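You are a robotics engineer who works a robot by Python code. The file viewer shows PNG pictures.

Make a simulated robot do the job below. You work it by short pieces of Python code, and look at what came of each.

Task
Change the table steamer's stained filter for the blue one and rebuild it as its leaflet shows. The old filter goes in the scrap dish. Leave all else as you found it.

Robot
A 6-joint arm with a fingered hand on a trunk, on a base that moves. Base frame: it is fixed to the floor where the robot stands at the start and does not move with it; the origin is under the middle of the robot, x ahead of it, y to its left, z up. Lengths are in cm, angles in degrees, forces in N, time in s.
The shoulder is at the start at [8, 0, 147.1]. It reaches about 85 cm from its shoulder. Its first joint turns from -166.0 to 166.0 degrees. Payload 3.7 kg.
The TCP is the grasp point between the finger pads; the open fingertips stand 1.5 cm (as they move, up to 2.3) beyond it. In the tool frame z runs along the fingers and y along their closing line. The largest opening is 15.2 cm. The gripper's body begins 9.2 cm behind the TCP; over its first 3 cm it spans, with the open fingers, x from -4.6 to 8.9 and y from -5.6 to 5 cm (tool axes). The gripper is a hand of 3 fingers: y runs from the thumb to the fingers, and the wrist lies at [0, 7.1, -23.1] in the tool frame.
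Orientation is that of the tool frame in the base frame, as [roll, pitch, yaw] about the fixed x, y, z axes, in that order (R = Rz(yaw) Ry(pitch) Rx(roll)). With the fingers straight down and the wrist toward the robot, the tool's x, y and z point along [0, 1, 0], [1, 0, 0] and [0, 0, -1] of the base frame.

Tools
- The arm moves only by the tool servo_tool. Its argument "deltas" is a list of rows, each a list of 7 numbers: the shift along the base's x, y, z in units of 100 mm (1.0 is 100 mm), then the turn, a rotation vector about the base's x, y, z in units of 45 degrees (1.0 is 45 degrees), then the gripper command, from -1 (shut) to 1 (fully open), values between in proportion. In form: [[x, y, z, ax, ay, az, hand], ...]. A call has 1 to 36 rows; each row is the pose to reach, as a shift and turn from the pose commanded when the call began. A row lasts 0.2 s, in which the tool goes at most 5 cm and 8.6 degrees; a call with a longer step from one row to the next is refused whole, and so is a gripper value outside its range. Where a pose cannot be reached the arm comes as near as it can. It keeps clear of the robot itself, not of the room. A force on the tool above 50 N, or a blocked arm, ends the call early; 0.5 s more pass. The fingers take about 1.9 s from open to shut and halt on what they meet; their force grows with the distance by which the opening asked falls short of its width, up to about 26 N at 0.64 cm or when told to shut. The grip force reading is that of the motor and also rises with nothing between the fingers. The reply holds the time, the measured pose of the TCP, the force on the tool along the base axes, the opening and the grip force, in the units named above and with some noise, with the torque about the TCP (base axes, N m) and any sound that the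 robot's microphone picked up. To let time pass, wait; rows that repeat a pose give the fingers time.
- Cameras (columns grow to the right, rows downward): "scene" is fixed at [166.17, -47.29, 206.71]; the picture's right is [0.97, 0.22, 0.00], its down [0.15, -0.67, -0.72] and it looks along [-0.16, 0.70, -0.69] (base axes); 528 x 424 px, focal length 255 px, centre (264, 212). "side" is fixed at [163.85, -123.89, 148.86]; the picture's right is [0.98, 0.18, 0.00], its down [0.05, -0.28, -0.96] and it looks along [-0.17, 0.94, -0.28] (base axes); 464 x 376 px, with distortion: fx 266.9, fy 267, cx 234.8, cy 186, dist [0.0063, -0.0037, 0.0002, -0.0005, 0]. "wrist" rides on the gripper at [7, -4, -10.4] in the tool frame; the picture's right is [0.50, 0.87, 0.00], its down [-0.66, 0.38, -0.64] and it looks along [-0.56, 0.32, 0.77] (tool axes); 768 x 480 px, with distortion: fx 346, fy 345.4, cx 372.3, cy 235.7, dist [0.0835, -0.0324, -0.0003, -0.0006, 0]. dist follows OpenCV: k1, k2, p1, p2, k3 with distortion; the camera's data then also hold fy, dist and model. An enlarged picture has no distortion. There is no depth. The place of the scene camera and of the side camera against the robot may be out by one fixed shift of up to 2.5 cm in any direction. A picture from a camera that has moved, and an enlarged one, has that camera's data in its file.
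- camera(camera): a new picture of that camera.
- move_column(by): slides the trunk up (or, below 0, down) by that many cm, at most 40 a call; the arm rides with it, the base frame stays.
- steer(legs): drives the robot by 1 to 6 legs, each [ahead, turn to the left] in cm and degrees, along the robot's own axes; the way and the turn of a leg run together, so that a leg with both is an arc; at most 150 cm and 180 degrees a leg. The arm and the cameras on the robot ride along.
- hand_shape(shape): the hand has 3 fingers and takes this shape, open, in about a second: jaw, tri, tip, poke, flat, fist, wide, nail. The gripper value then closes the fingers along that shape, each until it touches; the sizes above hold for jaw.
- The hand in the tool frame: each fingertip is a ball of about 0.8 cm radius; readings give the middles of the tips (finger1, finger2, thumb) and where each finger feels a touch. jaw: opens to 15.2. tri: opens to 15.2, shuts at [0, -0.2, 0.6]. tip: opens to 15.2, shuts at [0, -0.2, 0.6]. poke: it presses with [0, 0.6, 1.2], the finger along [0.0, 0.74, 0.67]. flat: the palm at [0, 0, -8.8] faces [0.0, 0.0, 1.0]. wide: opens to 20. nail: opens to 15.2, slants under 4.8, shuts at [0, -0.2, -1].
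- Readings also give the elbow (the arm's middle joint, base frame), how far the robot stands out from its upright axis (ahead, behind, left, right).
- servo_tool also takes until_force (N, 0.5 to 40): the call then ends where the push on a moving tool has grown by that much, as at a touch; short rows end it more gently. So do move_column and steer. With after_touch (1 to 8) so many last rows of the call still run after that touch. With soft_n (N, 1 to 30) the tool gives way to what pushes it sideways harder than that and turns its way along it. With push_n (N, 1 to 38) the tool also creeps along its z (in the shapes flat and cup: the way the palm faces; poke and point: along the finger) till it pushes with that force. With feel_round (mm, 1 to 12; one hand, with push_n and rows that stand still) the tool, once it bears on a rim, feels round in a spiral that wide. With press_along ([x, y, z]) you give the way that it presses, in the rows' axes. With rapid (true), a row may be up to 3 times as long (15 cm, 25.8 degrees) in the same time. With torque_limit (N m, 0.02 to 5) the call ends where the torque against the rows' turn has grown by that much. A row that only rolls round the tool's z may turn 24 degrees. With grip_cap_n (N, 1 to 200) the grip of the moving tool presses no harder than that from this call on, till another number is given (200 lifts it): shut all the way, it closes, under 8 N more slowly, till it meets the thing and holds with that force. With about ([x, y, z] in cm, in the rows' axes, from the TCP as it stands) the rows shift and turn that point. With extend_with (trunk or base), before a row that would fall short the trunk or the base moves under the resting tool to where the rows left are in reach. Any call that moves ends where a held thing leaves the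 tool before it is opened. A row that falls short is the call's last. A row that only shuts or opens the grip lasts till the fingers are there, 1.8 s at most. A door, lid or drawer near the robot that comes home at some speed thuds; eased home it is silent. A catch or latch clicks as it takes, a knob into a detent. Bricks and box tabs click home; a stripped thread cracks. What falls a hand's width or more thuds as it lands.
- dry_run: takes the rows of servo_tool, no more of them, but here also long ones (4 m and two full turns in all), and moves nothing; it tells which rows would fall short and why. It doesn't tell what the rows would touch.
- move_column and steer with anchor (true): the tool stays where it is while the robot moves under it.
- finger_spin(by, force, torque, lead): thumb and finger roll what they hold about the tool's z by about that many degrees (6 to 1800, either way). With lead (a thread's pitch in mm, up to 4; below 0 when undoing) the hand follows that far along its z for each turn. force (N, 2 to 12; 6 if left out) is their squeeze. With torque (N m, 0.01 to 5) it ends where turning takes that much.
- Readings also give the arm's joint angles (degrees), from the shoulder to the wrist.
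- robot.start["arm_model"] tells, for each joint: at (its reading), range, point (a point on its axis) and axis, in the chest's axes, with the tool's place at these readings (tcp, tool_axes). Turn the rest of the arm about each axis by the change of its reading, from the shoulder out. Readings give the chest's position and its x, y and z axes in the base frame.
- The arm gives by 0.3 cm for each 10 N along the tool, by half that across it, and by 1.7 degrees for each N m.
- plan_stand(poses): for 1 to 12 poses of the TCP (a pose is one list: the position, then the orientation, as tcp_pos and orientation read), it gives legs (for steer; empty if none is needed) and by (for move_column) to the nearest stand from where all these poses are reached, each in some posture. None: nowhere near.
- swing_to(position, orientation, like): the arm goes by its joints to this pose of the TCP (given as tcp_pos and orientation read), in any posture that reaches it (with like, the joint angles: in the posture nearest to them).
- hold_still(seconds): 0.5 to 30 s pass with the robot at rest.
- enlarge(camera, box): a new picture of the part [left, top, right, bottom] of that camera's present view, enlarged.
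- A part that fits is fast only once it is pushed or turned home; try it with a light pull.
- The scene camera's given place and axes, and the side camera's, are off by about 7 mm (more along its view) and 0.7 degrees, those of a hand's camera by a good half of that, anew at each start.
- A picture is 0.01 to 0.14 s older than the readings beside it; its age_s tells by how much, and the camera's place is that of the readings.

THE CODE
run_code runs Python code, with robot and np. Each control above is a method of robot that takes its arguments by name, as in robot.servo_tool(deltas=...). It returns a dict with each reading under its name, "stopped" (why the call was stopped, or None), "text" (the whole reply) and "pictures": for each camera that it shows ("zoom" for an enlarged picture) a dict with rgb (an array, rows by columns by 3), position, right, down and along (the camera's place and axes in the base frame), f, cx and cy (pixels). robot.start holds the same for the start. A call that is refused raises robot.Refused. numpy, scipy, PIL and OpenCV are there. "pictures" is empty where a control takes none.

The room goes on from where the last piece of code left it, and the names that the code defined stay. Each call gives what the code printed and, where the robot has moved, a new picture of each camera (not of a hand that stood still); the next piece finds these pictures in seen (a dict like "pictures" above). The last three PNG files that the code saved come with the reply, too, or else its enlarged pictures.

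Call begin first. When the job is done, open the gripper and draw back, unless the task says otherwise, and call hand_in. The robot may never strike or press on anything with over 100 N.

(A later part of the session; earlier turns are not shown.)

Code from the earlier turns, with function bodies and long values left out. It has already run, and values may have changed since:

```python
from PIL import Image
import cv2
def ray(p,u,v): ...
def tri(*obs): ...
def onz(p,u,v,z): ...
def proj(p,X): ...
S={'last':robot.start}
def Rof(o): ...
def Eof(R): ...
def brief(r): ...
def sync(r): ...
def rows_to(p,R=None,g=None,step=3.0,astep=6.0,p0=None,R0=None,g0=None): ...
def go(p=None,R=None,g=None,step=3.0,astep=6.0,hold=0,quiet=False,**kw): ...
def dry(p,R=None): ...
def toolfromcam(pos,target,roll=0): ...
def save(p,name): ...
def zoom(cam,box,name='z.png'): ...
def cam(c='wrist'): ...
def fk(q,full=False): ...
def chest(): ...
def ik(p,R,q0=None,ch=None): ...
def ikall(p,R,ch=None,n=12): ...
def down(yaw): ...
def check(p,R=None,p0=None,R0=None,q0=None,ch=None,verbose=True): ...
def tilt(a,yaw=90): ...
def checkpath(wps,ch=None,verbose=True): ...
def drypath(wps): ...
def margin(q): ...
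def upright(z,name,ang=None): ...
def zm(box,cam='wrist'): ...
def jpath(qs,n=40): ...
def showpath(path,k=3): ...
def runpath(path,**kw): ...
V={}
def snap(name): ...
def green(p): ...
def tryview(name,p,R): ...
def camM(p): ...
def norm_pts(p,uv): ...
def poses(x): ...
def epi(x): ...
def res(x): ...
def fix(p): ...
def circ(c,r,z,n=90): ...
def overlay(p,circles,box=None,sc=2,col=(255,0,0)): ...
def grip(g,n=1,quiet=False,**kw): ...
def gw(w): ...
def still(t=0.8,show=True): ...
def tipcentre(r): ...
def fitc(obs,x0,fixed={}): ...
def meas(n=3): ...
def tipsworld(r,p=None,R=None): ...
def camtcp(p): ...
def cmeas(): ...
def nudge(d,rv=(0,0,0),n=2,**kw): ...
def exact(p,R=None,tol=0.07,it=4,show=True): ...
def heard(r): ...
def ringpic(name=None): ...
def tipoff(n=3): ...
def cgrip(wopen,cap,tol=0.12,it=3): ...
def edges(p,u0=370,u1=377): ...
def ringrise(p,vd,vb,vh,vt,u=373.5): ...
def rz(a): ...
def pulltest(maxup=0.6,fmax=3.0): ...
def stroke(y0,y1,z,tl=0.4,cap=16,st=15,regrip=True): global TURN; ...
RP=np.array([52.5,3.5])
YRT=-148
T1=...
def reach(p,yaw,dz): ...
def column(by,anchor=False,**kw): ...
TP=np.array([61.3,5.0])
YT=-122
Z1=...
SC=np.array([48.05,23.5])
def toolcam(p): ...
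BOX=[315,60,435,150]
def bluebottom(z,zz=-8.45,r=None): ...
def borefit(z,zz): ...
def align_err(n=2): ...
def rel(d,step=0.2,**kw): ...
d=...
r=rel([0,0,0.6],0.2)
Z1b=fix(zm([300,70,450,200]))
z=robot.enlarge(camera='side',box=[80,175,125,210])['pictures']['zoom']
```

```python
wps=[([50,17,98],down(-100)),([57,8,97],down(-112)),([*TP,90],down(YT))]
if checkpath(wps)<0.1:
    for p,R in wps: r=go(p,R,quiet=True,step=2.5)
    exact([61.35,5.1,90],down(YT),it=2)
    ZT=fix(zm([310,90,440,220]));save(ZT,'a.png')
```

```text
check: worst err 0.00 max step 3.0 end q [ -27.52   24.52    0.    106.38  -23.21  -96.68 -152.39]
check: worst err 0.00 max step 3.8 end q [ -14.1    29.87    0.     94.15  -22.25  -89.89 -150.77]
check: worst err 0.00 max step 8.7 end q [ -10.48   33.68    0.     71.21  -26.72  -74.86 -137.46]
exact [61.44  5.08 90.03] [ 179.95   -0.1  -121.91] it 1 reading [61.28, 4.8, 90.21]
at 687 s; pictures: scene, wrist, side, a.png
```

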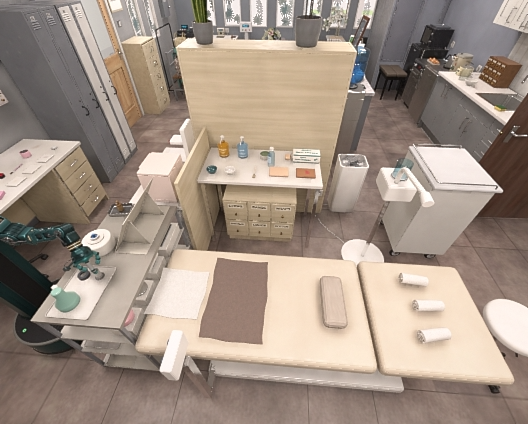

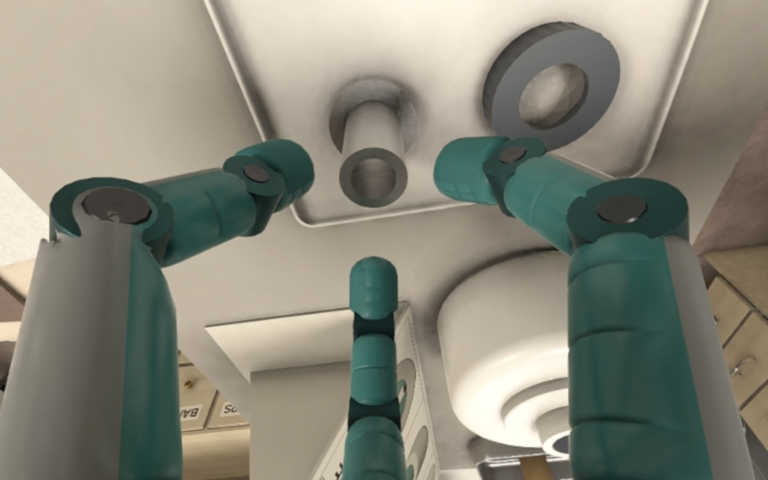

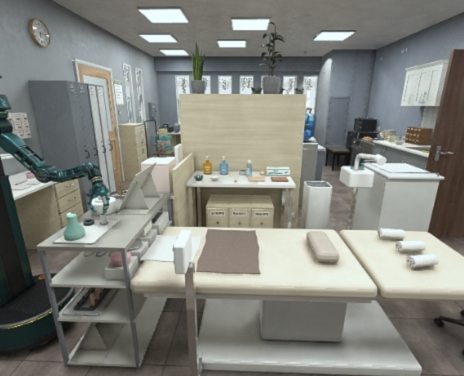

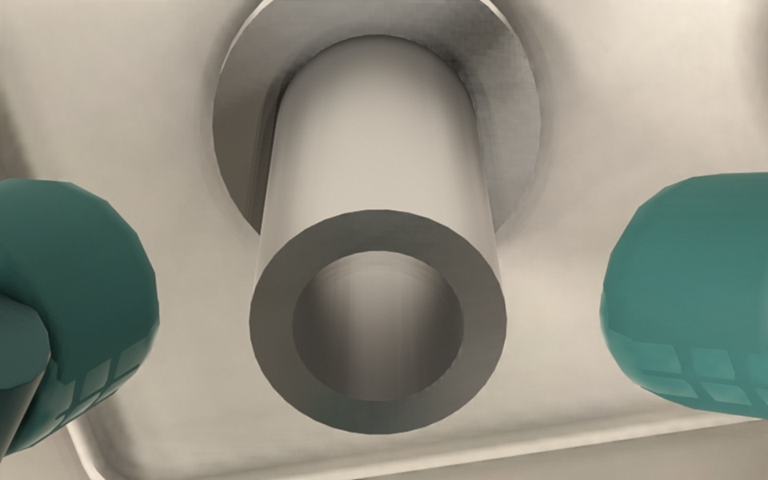

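```python
tt=fitc([(ZT,[(249,322),(378,209),(507,322),(378,434),(288,241),(470,242),(285,400),(470,400)])],[61.3,5,87,1.49],{'r':1.49});print(tt)
TP2=tt[0][:2]
m,_=cmeas();S['p']=m
go([*TP2,85.6],step=0.8,quiet=True,until_force=2);exact([*TP2,85.6],down(YT),it=3)
grip(gw(3.8),1,quiet=True)
P0=snap('tpre')
r=grip(-1,3,grip_cap_n=5,quiet=True);r=grip(-1,2,grip_cap_n=11);print(tipoff());still(0.5)
S['p']=np.array(S['last']['tcp_pos'],float)
go(S['p']+[0,0,3],step=0.5,quiet=True)
P2=snap('tlift')
ims=[cv2.resize(p['rgb'][90:290,310:440],None,fx=4,fy=4,interpolation=cv2.INTER_CUBIC) for p in (V['tube0'],P0,P2)]
Image.fromarray(np.hstack(ims)).save('a.png')
```

```text
(array([61.27,  5.21, 87.01,  1.49]), 0.0016090884926151087)
exact [61.29  5.17 85.6 ] [ 179.93   -0.15 -122.36] it 2 reading [61.29, 4.92, 85.61]
clock:695.9 | tcp_pos:[61.28, 4.93, 85.57] | orientation:[-180.0, -0.2, -122.4] | wrist_force:[1.4, -0.5, -0.1] | wrist_torque:[0.02, -0.04, 0.01] | grip_width:2.49 | grasp_force:9.1 | joint angles:[-10.5, 33.5, 0.0, 62.2, -28.5, -66.9, -132.6] | STOP: None
   > mean force: [0.47, -0.05, 0.48]
   > touch: [[1.33, 0.81, 0.52], [-1.29, 0.72, 0.53], [0.04, -1.44, 0.6]]
   > joints allow a turn about the tool's z of: [50.0, -30.0]
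   tips [[1.87, 0.93, 0.64], [-1.78, 0.93, 0.66], [0.0, -2.01, 0.58]]
(array([-0.12,  0.01,  0.  ]), array([0.05, 0.11]))
still [61.27, 4.93, 85.56] [-180.0, -0.2, -122.4] F [0.03, 0.01, -0.13] T [0.0, 0.01, 0.02] w 2.53 gf 11.0
at 701 s; pictures: scene, wrist, side, tpre.png, tlift.png, a.png
```

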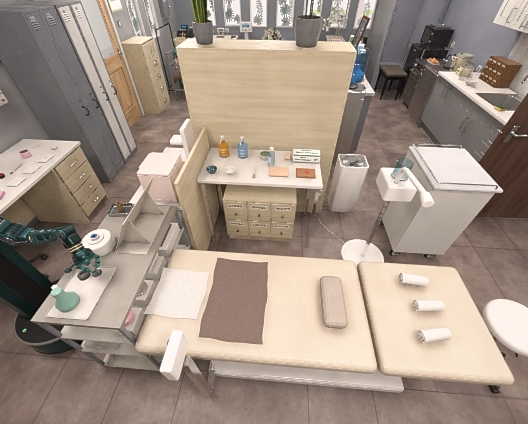

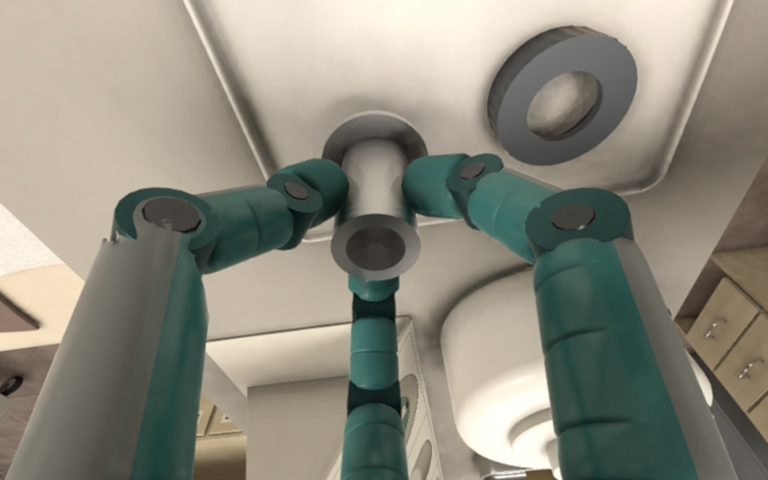

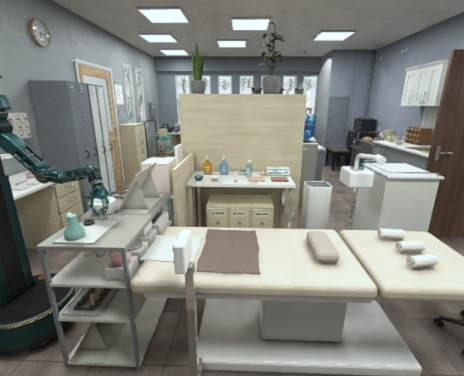

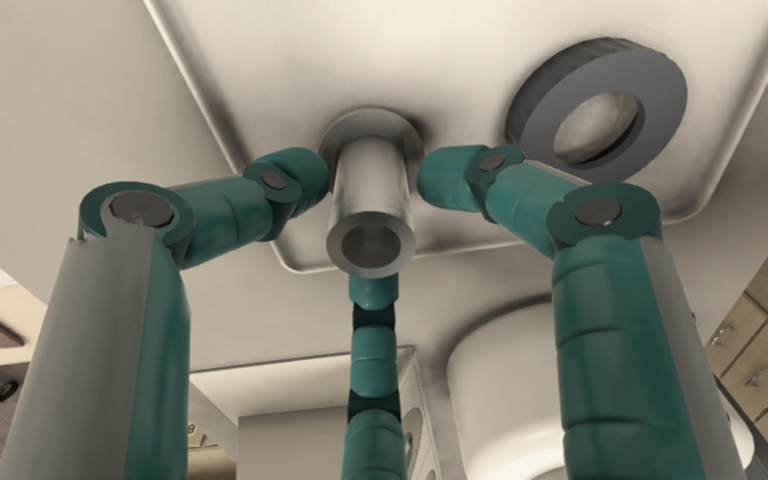

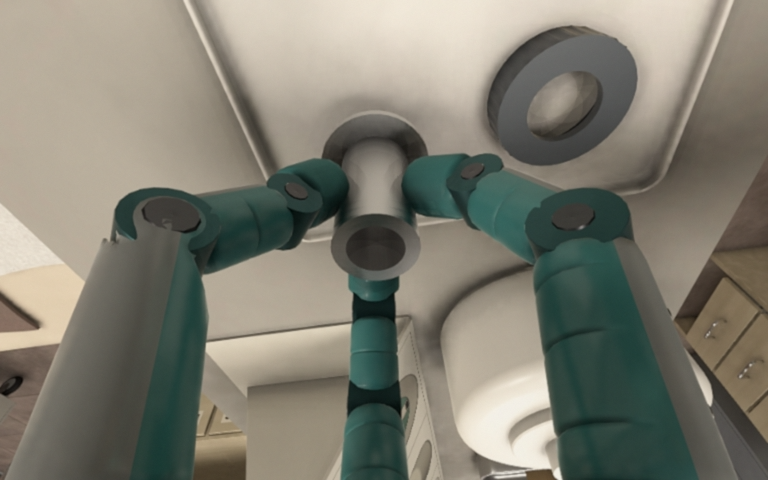

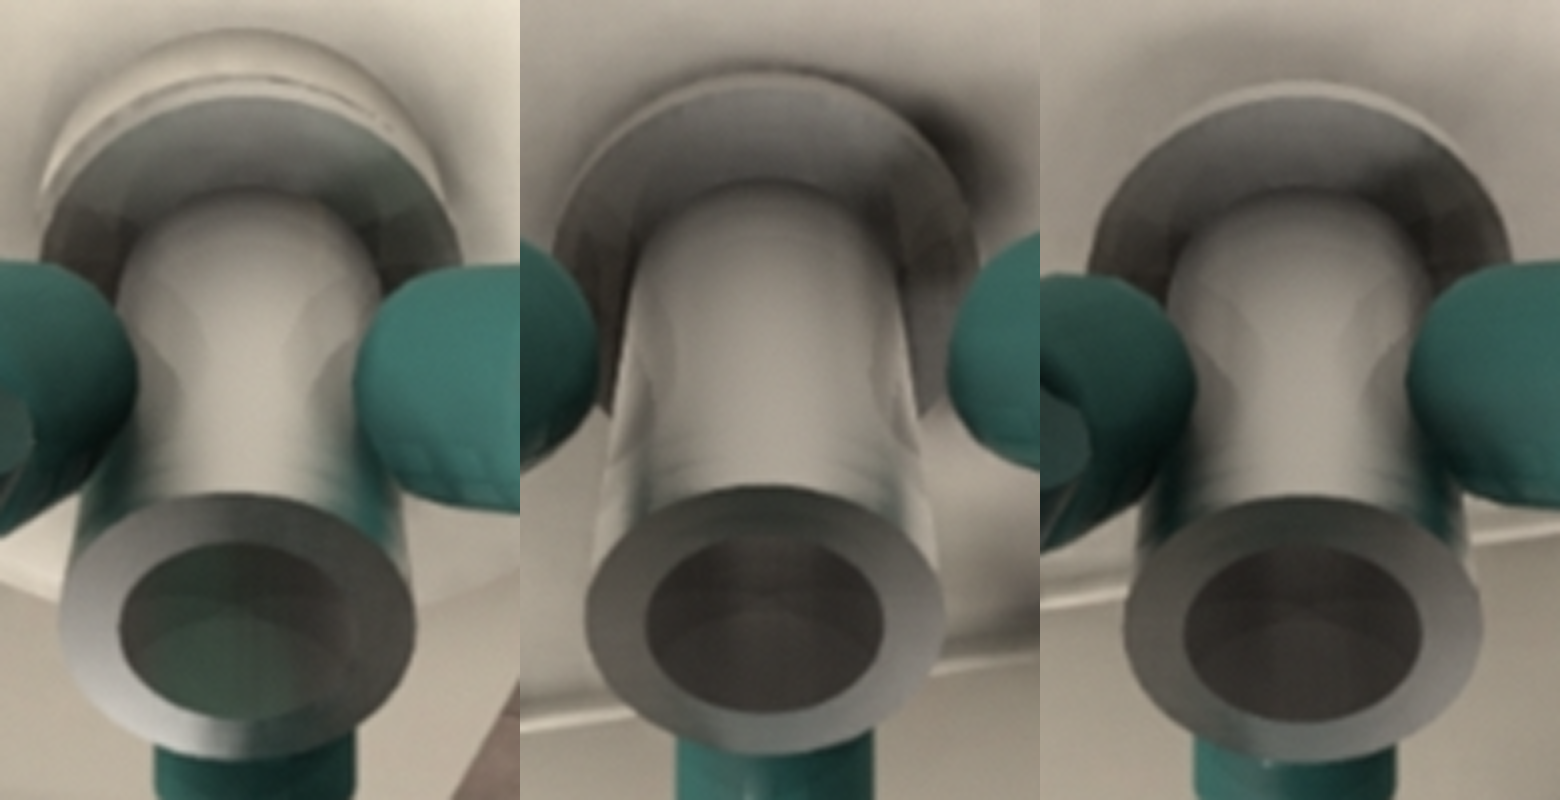

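```python
wps=[([*TP2,96],down(YT)),([57,9,101],down(-112)),([*SC,101],down(-95))]
if checkpath(wps)<0.1:
    for p,R in wps: r=go(p,R,quiet=True,step=2,astep=4)
    go([48.1,23.55,98.5],step=0.7,quiet=True,until_force=2);exact([48.1,23.55,98.3],down(-95),it=3)
    BOX2=[305,65,445,165];ZI=zm(BOX2);save(ZI,'a.png')
    z=robot.enlarge(camera='side',box=[80,172,125,208])['pictures']['zoom'];save(z,'b.png')
```

```text
check: worst err 0.00 max step 4.4 end q [ -10.75   36.2     0.     79.91  -25.97  -85.02 -142.27]
check: worst err 0.00 max step 6.4 end q [ -15.38   33.58    0.     97.09  -23.12  -96.41 -152.39]
check: worst err 0.00 max step 3.6 end q [ -36.23   29.31    0.    105.47  -25.6  -101.32 -151.5 ]
exact [48.16 23.64 98.31] [179.63  -0.16 -94.87] it 2 reading [48.16, 23.46, 98.34]
at 713 s; pictures: scene, wrist, side, a.png, b.png
```

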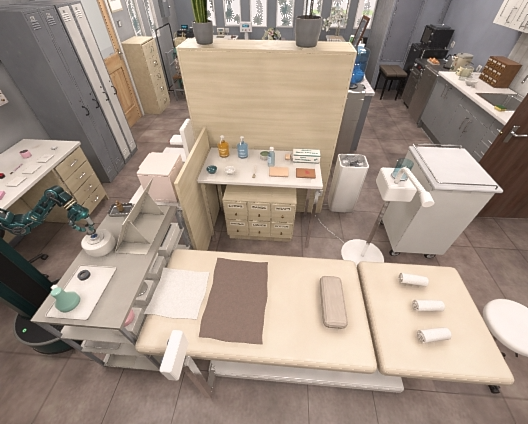

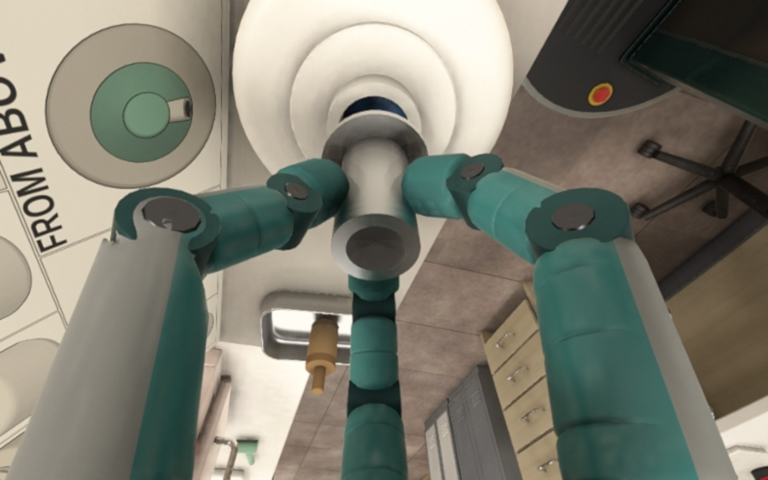

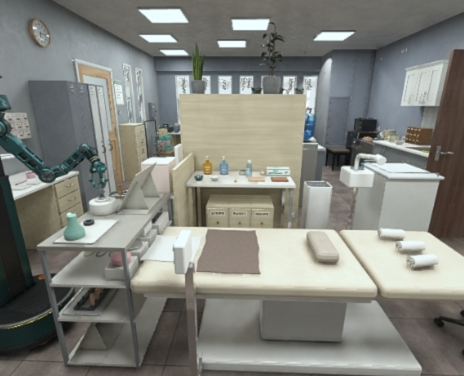

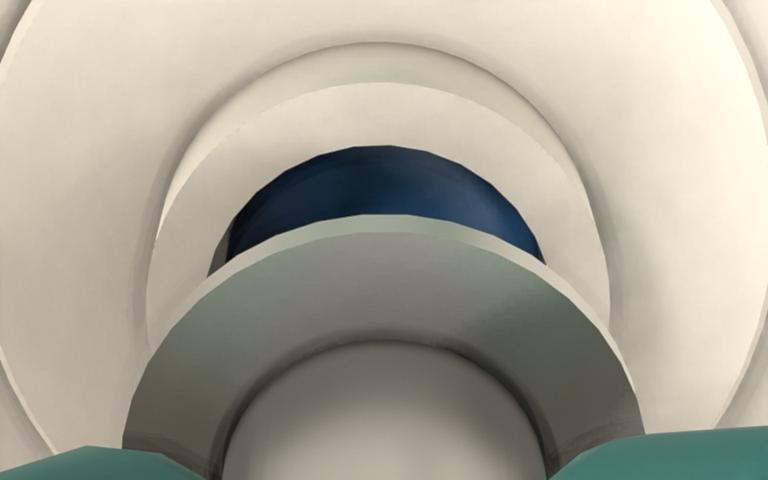

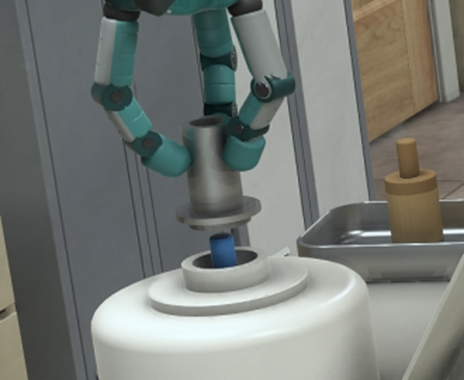

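```python
tc=toolcam(ZI)
fl=[(123,440),(133,395),(155,350),(200,300),(250,262),(310,240),(385,231),(450,237),(510,260),(565,298),(610,345),(635,395),(644,430)]
f1=fitc([(tc,fl)],[0,0,-4.15,2.45],{'z':-4.15});print('flange',f1)
def borefit2(z,zz):
    g=z['rgb'].astype(int);dark=(g.sum(2)<230);dark=cv2.morphologyEx(dark.astype(np.uint8),cv2.MORPH_OPEN,np.ones((3,3)))>0;pts=[]
    for u in range(200,570,5):
        if dark[:,u].any():
            v=np.argmax(dark[:,u])
            if 6<v<300 and g[v-4,u].sum()>480 and g[v-14,u].sum()>480: pts.append((u,v-0.5))
    return fitc([(toolcam(z),pts)],[0,0,zz,1.86],{'z':zz,'r':1.865}),len(pts)
b1=borefit2(ZI,90.82-98.33);print(b1)
d=S['R']@(np.r_[(b1[0][0]-f1[0])[:2],0]*[1,-1,1]);print(d)
if np.linalg.norm(d)<0.4:
    S['p']=np.array(S['last']['tcp_pos'],float)
    r=rel(d*[1,1,0]+[0,0,-0.2],0.3)
    r=rel([0,0,-1.5],0.2,until_force=2);still(0.5)
    m,_=cmeas();print(m);ZI2=zm(BOX2);save(ZI2,'a.png')
```

```text
flange (array([-0.02, -0.29, -4.15,  2.44]), 0.008331673340641823)
((array([ 0.12, -0.17, -7.51,  1.86]), 0.003938868825866165), 63)
[ 0.11 -0.15 -0.  ]
still [48.3, 23.23, 96.64] [179.7, -0.3, -94.7] F [-0.15, 0.03, -1.03] T [0.01, -0.04, -0.01] w 2.56 gf 10.9
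[48.23 23.42 96.6 ]
at 717 s; pictures: scene, wrist, side, a.png
```

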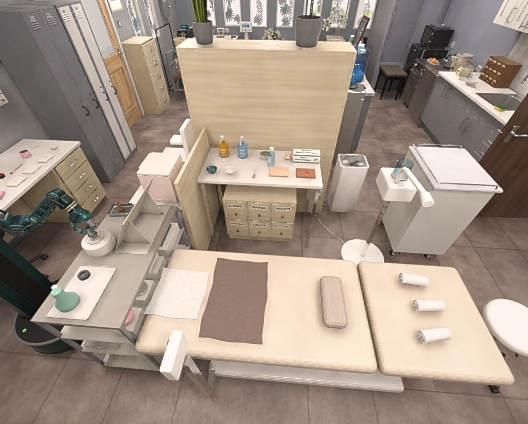

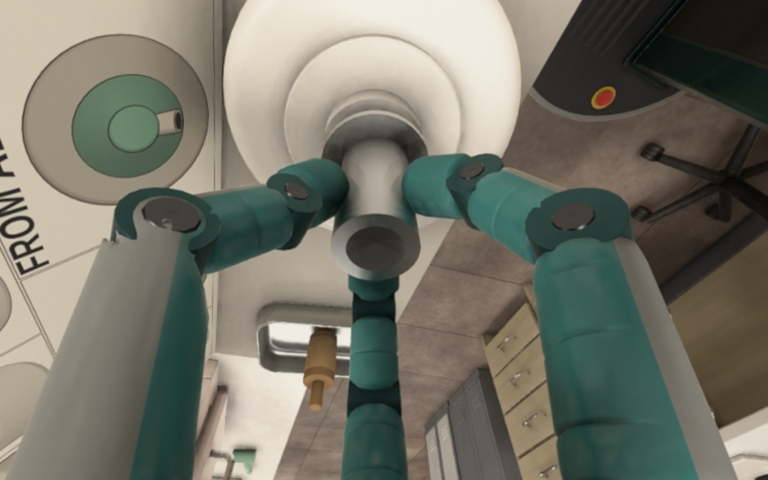

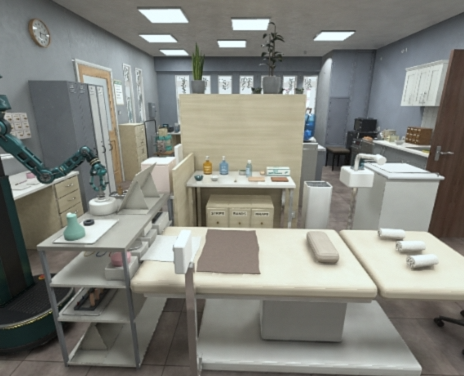

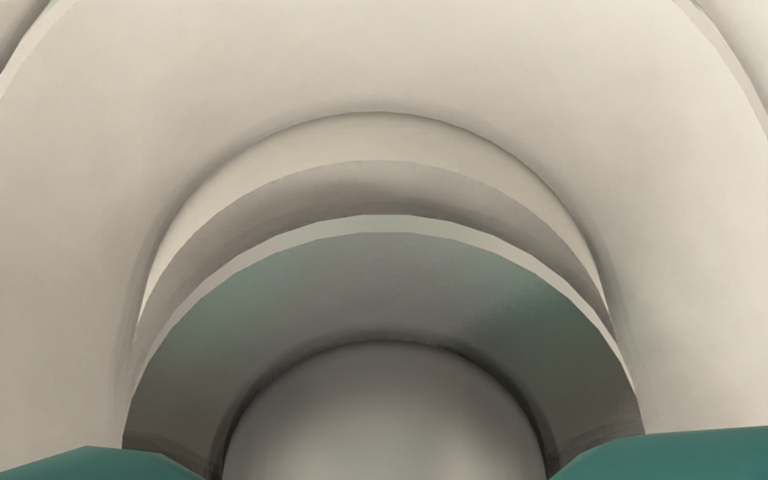

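```python
tc=toolcam(ZI2)
rm=fitc([(tc,[(140,322),(175,262),(230,208),(300,172),(378,159),(450,170),(520,205),(575,258),(608,315)])],[0,0,-5.8,2.46],{'z':90.82-96.62,'r':2.46});print(rm)
d=S['R']@(np.r_[(rm[0]-f1[0])[:2],0]*[1,-1,1]);print(d)
if np.linalg.norm(d)>0.05 and np.linalg.norm(d)<0.3: rel(d*[1,1,0],0.3)
r=rel([0,0,-1.8],0.15,until_force=2.5);still(0.5)
m,_=cmeas();print(m);ZI2=zm(BOX2);save(ZI2,'a.png')
z=robot.enlarge(camera='side',box=[80,172,125,208])['pictures']['zoom'];save(z,'b.png')
```

```text
(array([-0.05, -0.23, -5.8 ,  2.46]), 0.01327607048123344)
[ 0.06  0.03 -0.  ]
clock:720.2 | tcp_pos:[48.26, 23.37, 95.22] | orientation:[179.7, -0.3, -94.7] | wrist_force:[-0.4, -0.1, -0.5] | wrist_torque:[0.01, -0.03, 0.01] | grip_width:2.54 | grasp_force:10.9 | joint angles:[-35.6, 24.7, 0.0, 99.6, -24.6, -91.9, -147.7] | STOP: stopped in row 12: the force on the tool changed by as much as was asked; the commanded pose now lies on the row's line, as far along as the tool got
   > touch: [[1.27, 0.85, 0.61], [-1.23, 0.74, 0.67], [0.02, -1.45, 0.63]]
   > joints allow a turn about the tool's z of: [50.0, -20.0]
   > stopped in row 12: the force on the tool changed by as much as was asked; the commanded pose now lies on the row's line, as far along as the tool got
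still [48.25, 23.37, 95.21] [179.7, -0.3, -94.7] F [0.69, -0.09, 0.57] T [0.03, 0.02, -0.02] w 2.58 gf 11.1
[48.22 23.34 95.17]
at 721 s; pictures: scene, wrist, side, a.png, b.png
```

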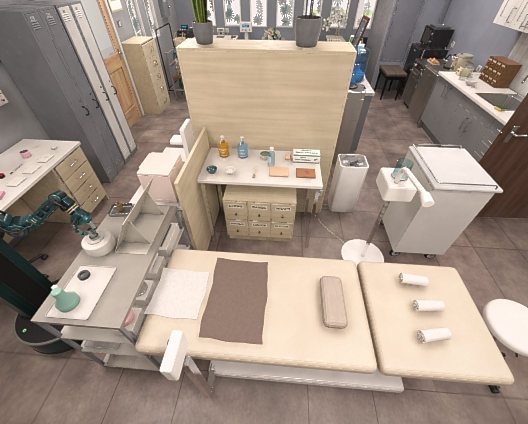

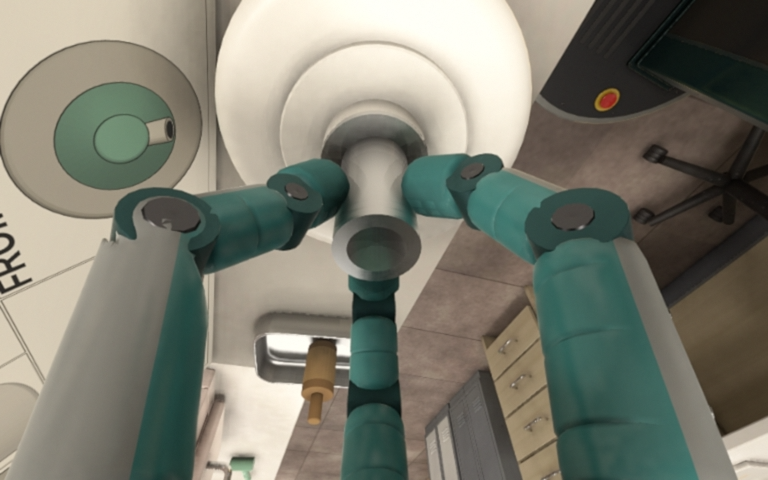

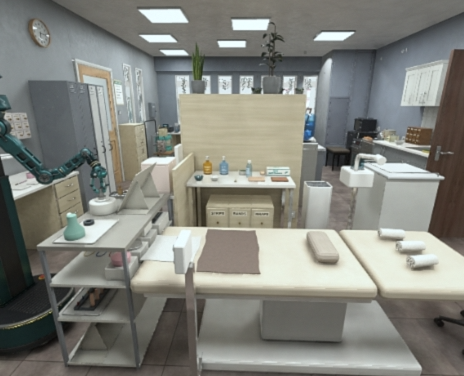

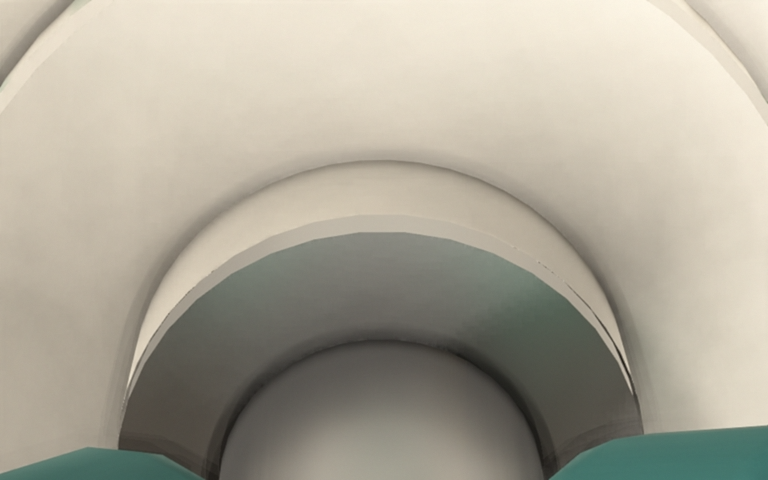

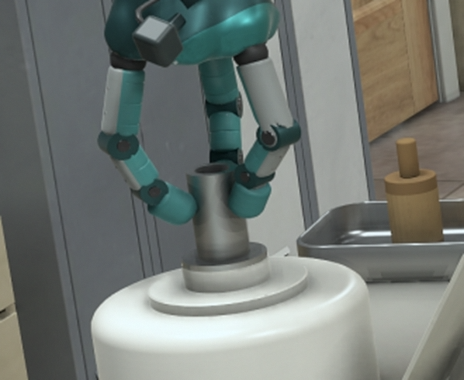

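```python
grip(gw(3.4),1,quiet=True);grip(gw(5.0),1,quiet=True)
go([*SC,101],step=1,quiet=True);exact([48.1,23.55,101],down(-95),it=2)
T1b=fix(zm([270,30,480,220]))
Image.fromarray(np.vstack([T1['rgb'],T1b['rgb']])).save('a.png')
grip(gw(7.2),1,quiet=True)
wps=[([52,10,100],down(-115)),([*RP,93],down(-135)),([*RP,87],down(YRT))]
if checkpath(wps+[([*RP,81.5],down(YRT))])<0.1:
    for p,R in wps: r=go(p,R,quiet=True,step=2.5,astep=5)
    exact([52.5,3.6,87],down(YRT),it=2)
    ZR=fix(zm([290,60,460,220]));save(ZR,'b.png')
```

```text
exact [ 48.06  23.6  101.02] [-179.9     0.04  -94.84] it 1 reading [48.27, 23.25, 101.06]
check: worst err 0.00 max step 3.5 end q [ -19.09   26.82    0.    107.48  -27.18 -101.8  -149.42]
check: worst err 0.00 max step 4.2 end q [ -12.16   21.93    0.     98.51  -32.82  -95.03 -133.35]
check: worst err 0.00 max step 6.2 end q [ -13.13   21.44    0.     85.72  -37.47  -91.57 -115.25]
check: worst err 0.00 max step 5.8 end q [ -13.13   20.79    0.     74.77  -37.84  -82.38 -108.16]
exact [52.54  3.54 87.01] [ 179.93   -0.15 -148.27] it 1 reading [52.38, 3.46, 87.1]
at 734 s; pictures: scene, wrist, side, a.png, b.png
```

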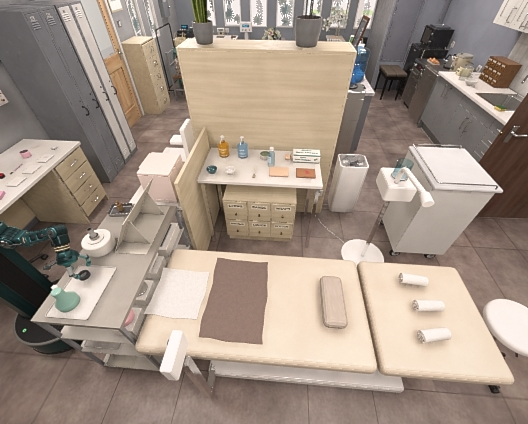

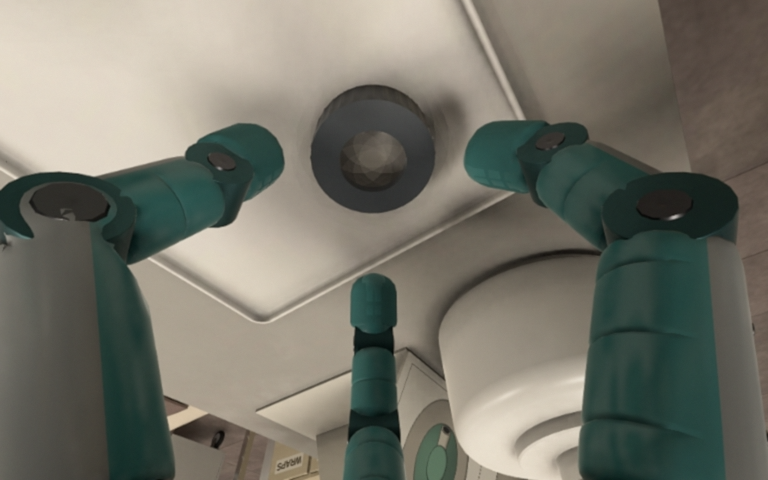

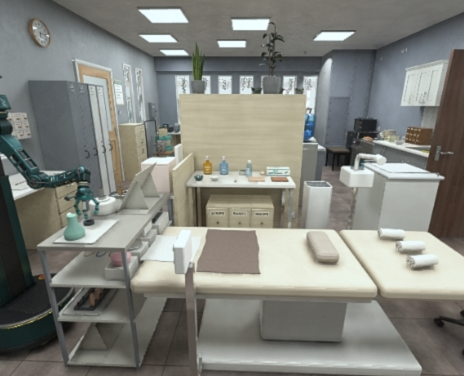

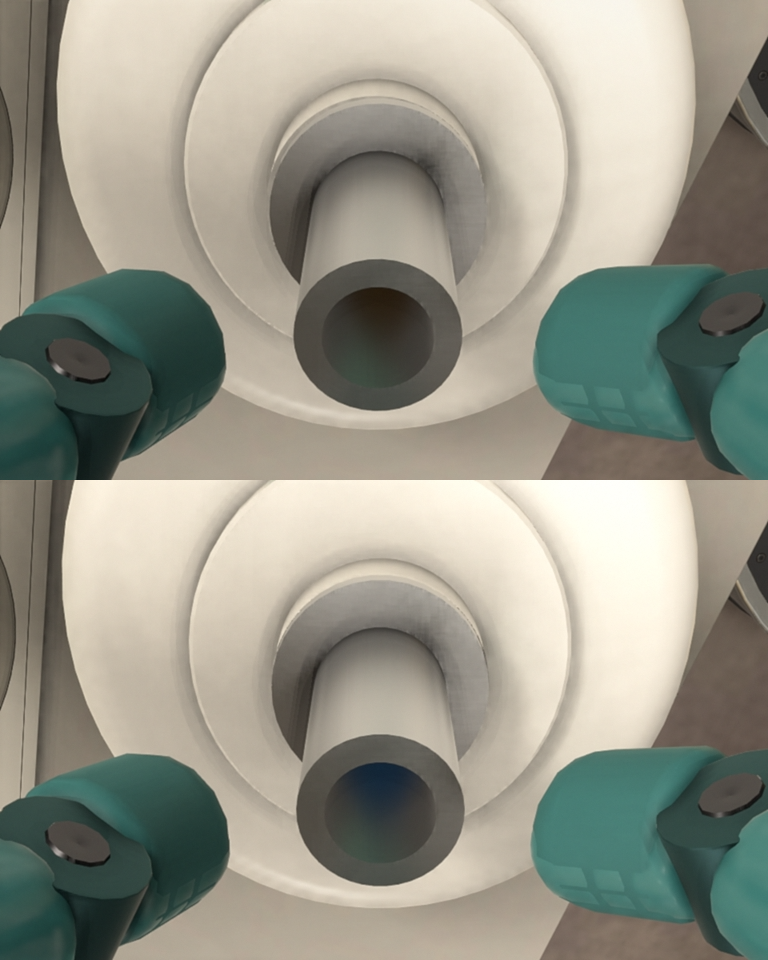

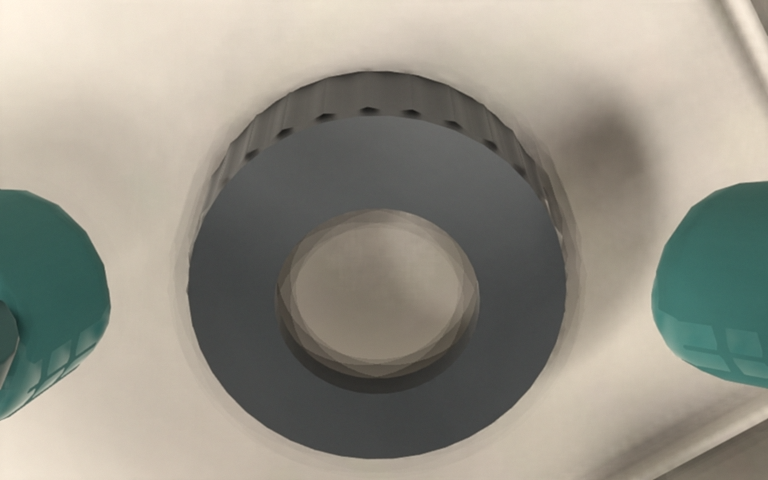

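```python
op=[(189,292),(378,115),(567,292),(378,459),(243,170),(513,170),(243,410),(513,410)]
rr=fitc([(ZR,op)],[52.5,3.5,82.4,2.85],{'z':82.4});print(rr)
print('hole',fitc([(ZR,[(275,300),(378,208),(480,300),(378,393)])],[52.5,3.5,82.4,1.55],{'z':82.4}))
RP2=rr[0][:2]
m,_=cmeas();S['p']=m
go([*RP2,82.15],step=0.6,quiet=True,until_force=2);exact([*RP2,82.1],down(YRT),it=3)
grip(gw(6.5),1,quiet=True)
r=grip(-1,3,grip_cap_n=6,quiet=True);r=grip(-1,2,grip_cap_n=16);print(tipoff());still(0.5)
S['p']=np.array(S['last']['tcp_pos'],float);RZ0=S['p'][2]
go(S['p']+[0,0,4],step=0.6,quiet=True)
ZR2=zm([280,110,470,300]);save(ZR2,'a.png')
```

```text
(array([52.49,  3.81, 82.4 ,  2.89]), 0.01762679608000589)
hole (array([52.48,  3.78, 82.4 ,  1.57]), 0.001506212261460675)
exact [52.42  3.68 82.12] [-179.98    0.45 -147.76] it 2 reading [52.41, 3.59, 82.2]
clock:742.1 | tcp_pos:[52.51, 3.43, 82.17] | orientation:[-180.0, 0.3, -147.8] | wrist_force:[0.7, -0.3, -0.4] | wrist_torque:[0.01, 0.0, -0.03] | grip_width:5.38 | grasp_force:16.1 | joint angles:[-13.2, 20.6, 0.0, 76.8, -37.7, -83.5, -109.3] | STOP: None
   > mean force: [0.29, 0.09, -0.01]
   > touch: [[2.63, 1.43, 0.55], [-2.42, 1.43, 0.45], [0.12, -2.89, 0.52]]
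   > joints allow a turn about the tool's z of: [290.0, -50.0]
   tips [[3.06, 1.69, 0.48], [-2.84, 1.66, 0.53], [-0.04, -3.36, 0.61]]
(array([-0.11, -0.05, -0.  ]), array([0.12, 0.02]))
still [52.51, 3.43, 82.17] [-180.0, 0.3, -147.8] F [0.18, 0.11, 0.02] T [0.0, 0.01, 0.0] w 5.35 gf 16.1
at 745 s; pictures: scene, wrist, side, a.png
```

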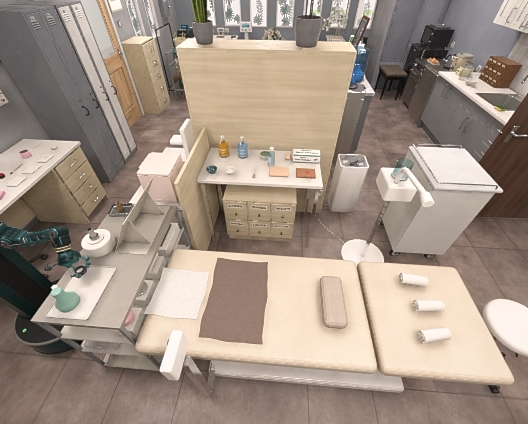

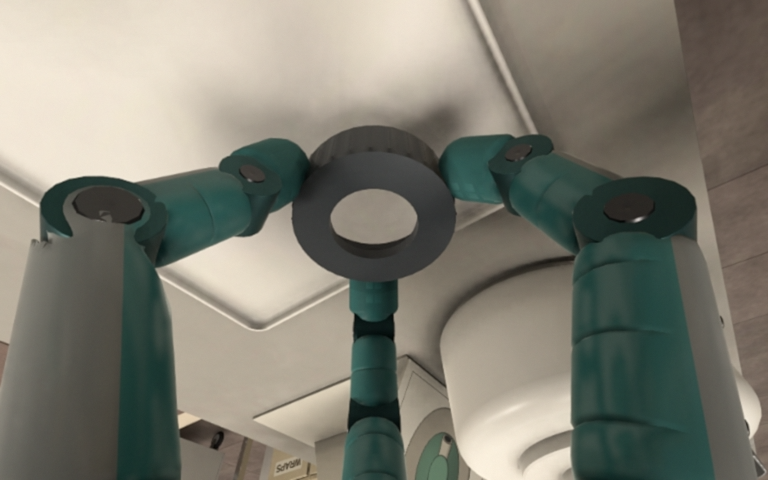

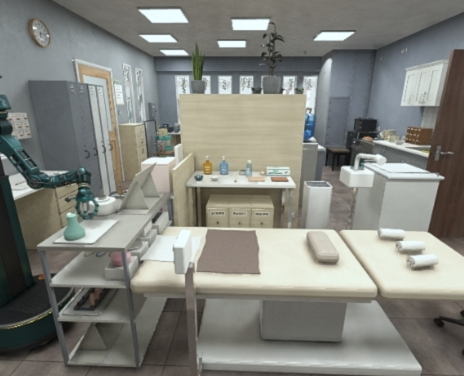

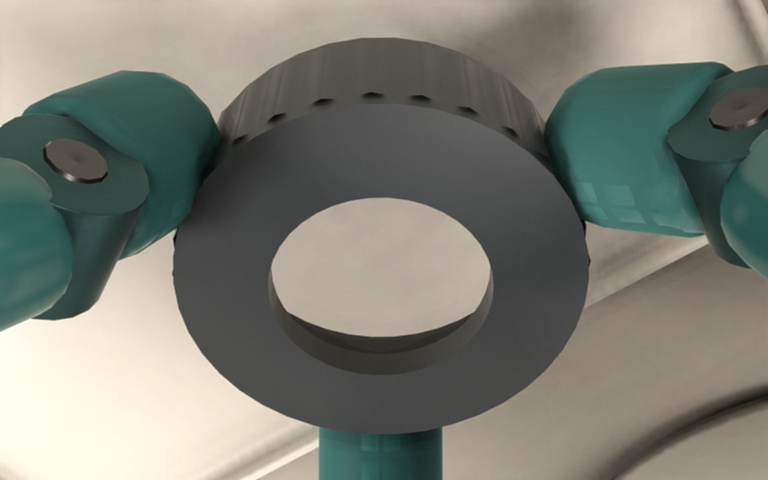

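```python
tc=toolcam(ZR2)
ro=fitc([(tc,[(173,270),(381,103),(589,268),(381,434),(230,148),(533,148),(235,388),(527,388)])],[0,0,0.25,2.88],{'r':2.88});print(ro)
rh=fitc([(tc,[(268,286),(381,197),(493,286),(381,375),(301,223),(461,223)])],[0,0,0.25,1.57],{'z':ro[0][2]});print(rh)
column(11)
YRS=-82
wps=[([52,6,101.5],down(-120)),([*SC,101.5],down(YRS))]
if checkpath(wps)<0.1:
    for p,R in wps: r=go(p,R,quiet=True,step=2,astep=5)
    exact([48.08,23.6,101],down(YRS),it=2)
    go([48.08,23.6,97.5],step=0.5,quiet=True,until_force=2);exact([48.08,23.6,97.4],down(YRS),it=3)
    BOX3=[315,175,435,265];ZI=zm(BOX3);save(ZI,'a.png')
    z=robot.enlarge(camera='side',box=[80,168,125,204])['pictures']['zoom'];save(z,'b.png')
```

```text
(array([ 0.14, -0.13,  0.47,  2.88]), 0.026147440252141572)
(array([ 0.12, -0.13,  0.47,  1.56]), 0.004145637115827156)
clock:747.3 | tcp_pos:[52.55, 3.55, 97.27] | orientation:[179.9, -0.3, -148.3] | wrist_force:[-0.4, -0.8, -0.3] | wrist_torque:[0.01, -0.01, -0.02] | grip_width:5.33 | grasp_force:16.1 | joint angles:[-13.1, 21.5, 0.0, 84.3, -37.5, -90.7, -114.3] | STOP: None
   > touch: [[2.65, 1.37, 0.67], [-2.4, 1.38, 0.46], [0.04, -2.92, 0.6]]
[0.02, 0.04, 147.14]
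check: worst err 0.00 max step 5.5 end q [ -14.08   18.41    0.     98.45  -26.62  -86.23 -141.54]
check: worst err 0.00 max step 3.1 end q [ -34.24   19.87    0.     96.14  -16.8   -79.5  -156.17]
exact [ 48.1   23.52 101.1 ] [180.    -0.06 -81.96] it 1 reading [48.19, 23.43, 101.08]
exact [48.04 23.5  97.31] [179.85  -0.13 -82.45] it 2 reading [48.16, 23.3, 97.52]
at 763 s; pictures: scene, wrist, side, a.png, b.png
```

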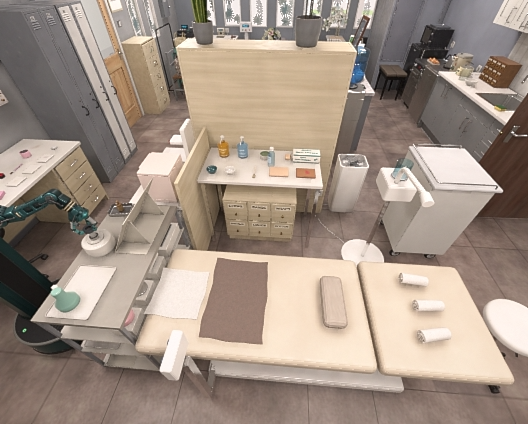

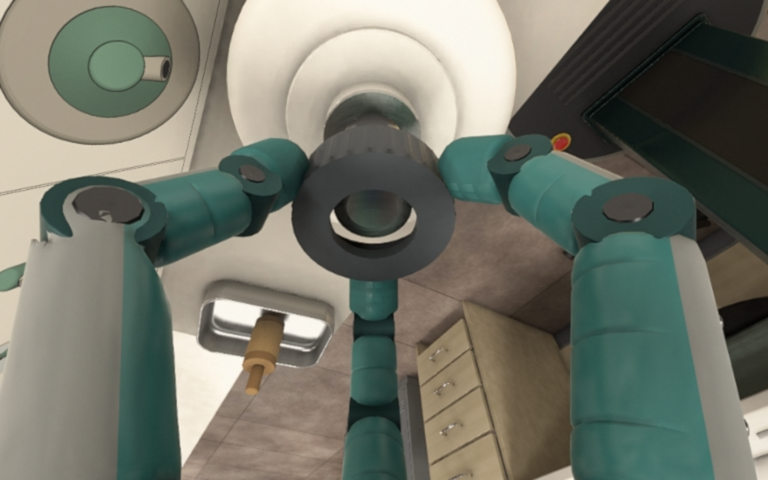

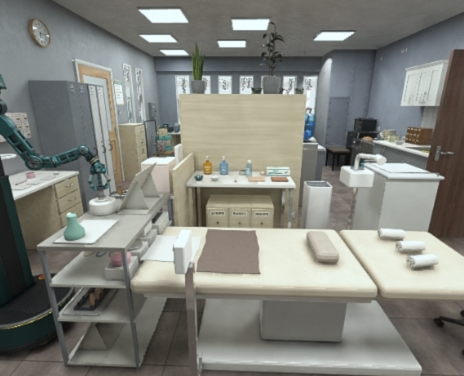

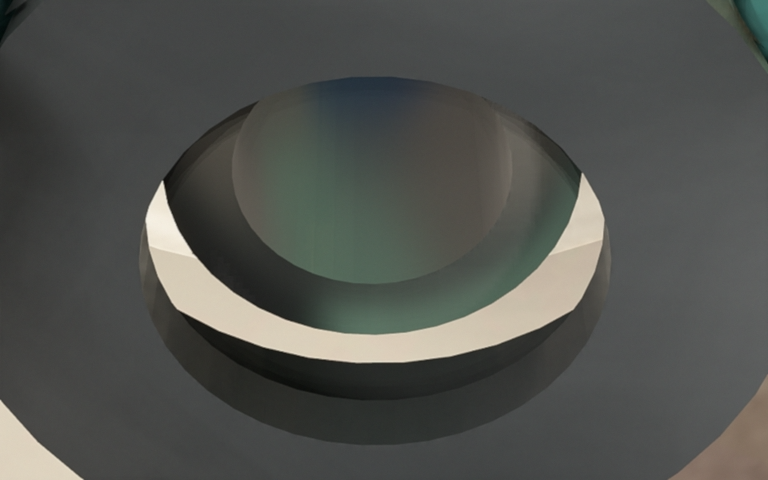

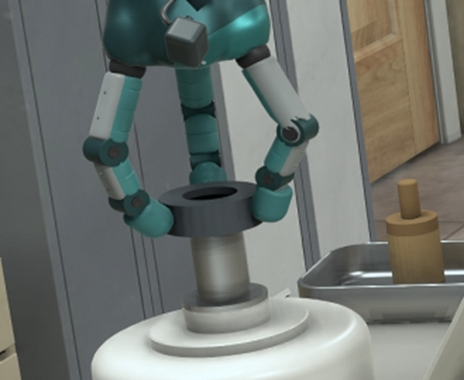

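```python
tc=toolcam(ZI)
tp=[(163,182),(168,210),(180,238),(194,257),(240,297),(300,324),(372,334),(445,323),(505,295),(549,255),(573,215),(581,175)]
print('tube r fixed',fitc([(tc,tp)],[0,0,-0.7,1.49],{'r':1.49}))
t2=fitc([(tc,tp)],[0,0,-0.7,1.49],{'z':96.7-97.38});print('tube z fixed',t2)
hp=[(139,255),(375,76),(611,255),(375,445),(258,101),(490,100),(200,380),(550,378),(163,180),(583,173)]
print('hole r fixed',fitc([(tc,hp)],[0,0,0.4,1.57],{'r':1.57}))
h2=fitc([(tc,hp)],[0,0,0.4,1.57],{'z':0.35});print('hole z fixed',h2)
print(tipoff())
```

```text
tube r fixed (array([ 0.13, -0.08, -0.64,  1.49]), 0.006255855245486934)
tube z fixed (array([ 0.11, -0.09, -0.68,  1.5 ]), 0.006279723887815203)
hole r fixed (array([-0.  , -0.18,  0.3 ,  1.57]), 0.01159094200359267)
hole z fixed (array([ 0.03, -0.16,  0.35,  1.56]), 0.011533876982189623)
(array([-0.04, -0.08,  0.  ]), array([0.08, 0.05]))
at 765 s; pictures: scene, wrist, side
```

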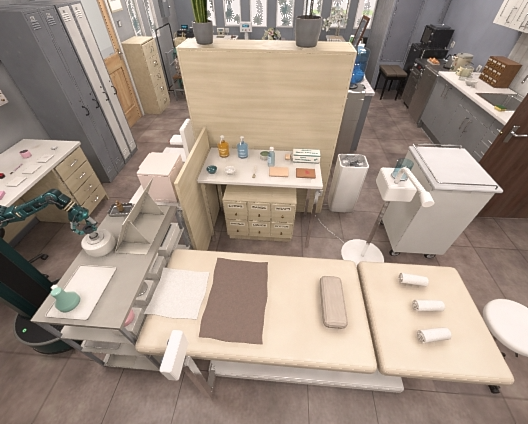

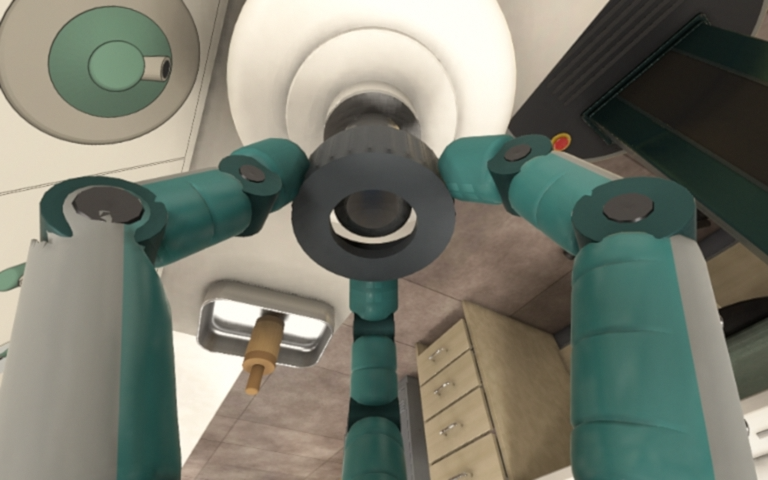

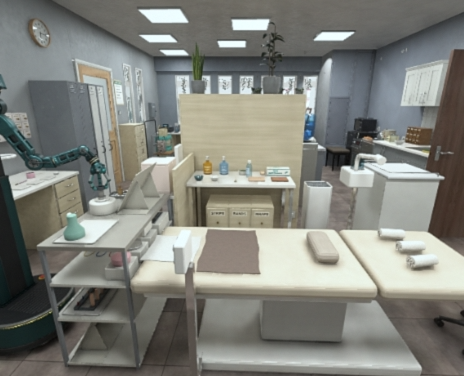

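```python
d=S['R']@(np.array([0.06,0.07,0])*[1,-1,1]);print(d)
S['p']=np.array(S['last']['tcp_pos'],float)
rel(d*[1,1,0],0.3)
r=rel([0,0,-1.6],0.15,until_force=2);still(0.5)
ZI=zm(BOX3);save(ZI,'a.png')
```

```text
[ 0.08 -0.05 -0.  ]
still [48.25, 23.17, 95.97] [179.9, -0.1, -82.4] F [0.01, -0.17, -0.23] T [0.0, 0.0, -0.04] w 5.31 gf 16.1
at 769 s; pictures: scene, wrist, side, a.png
```

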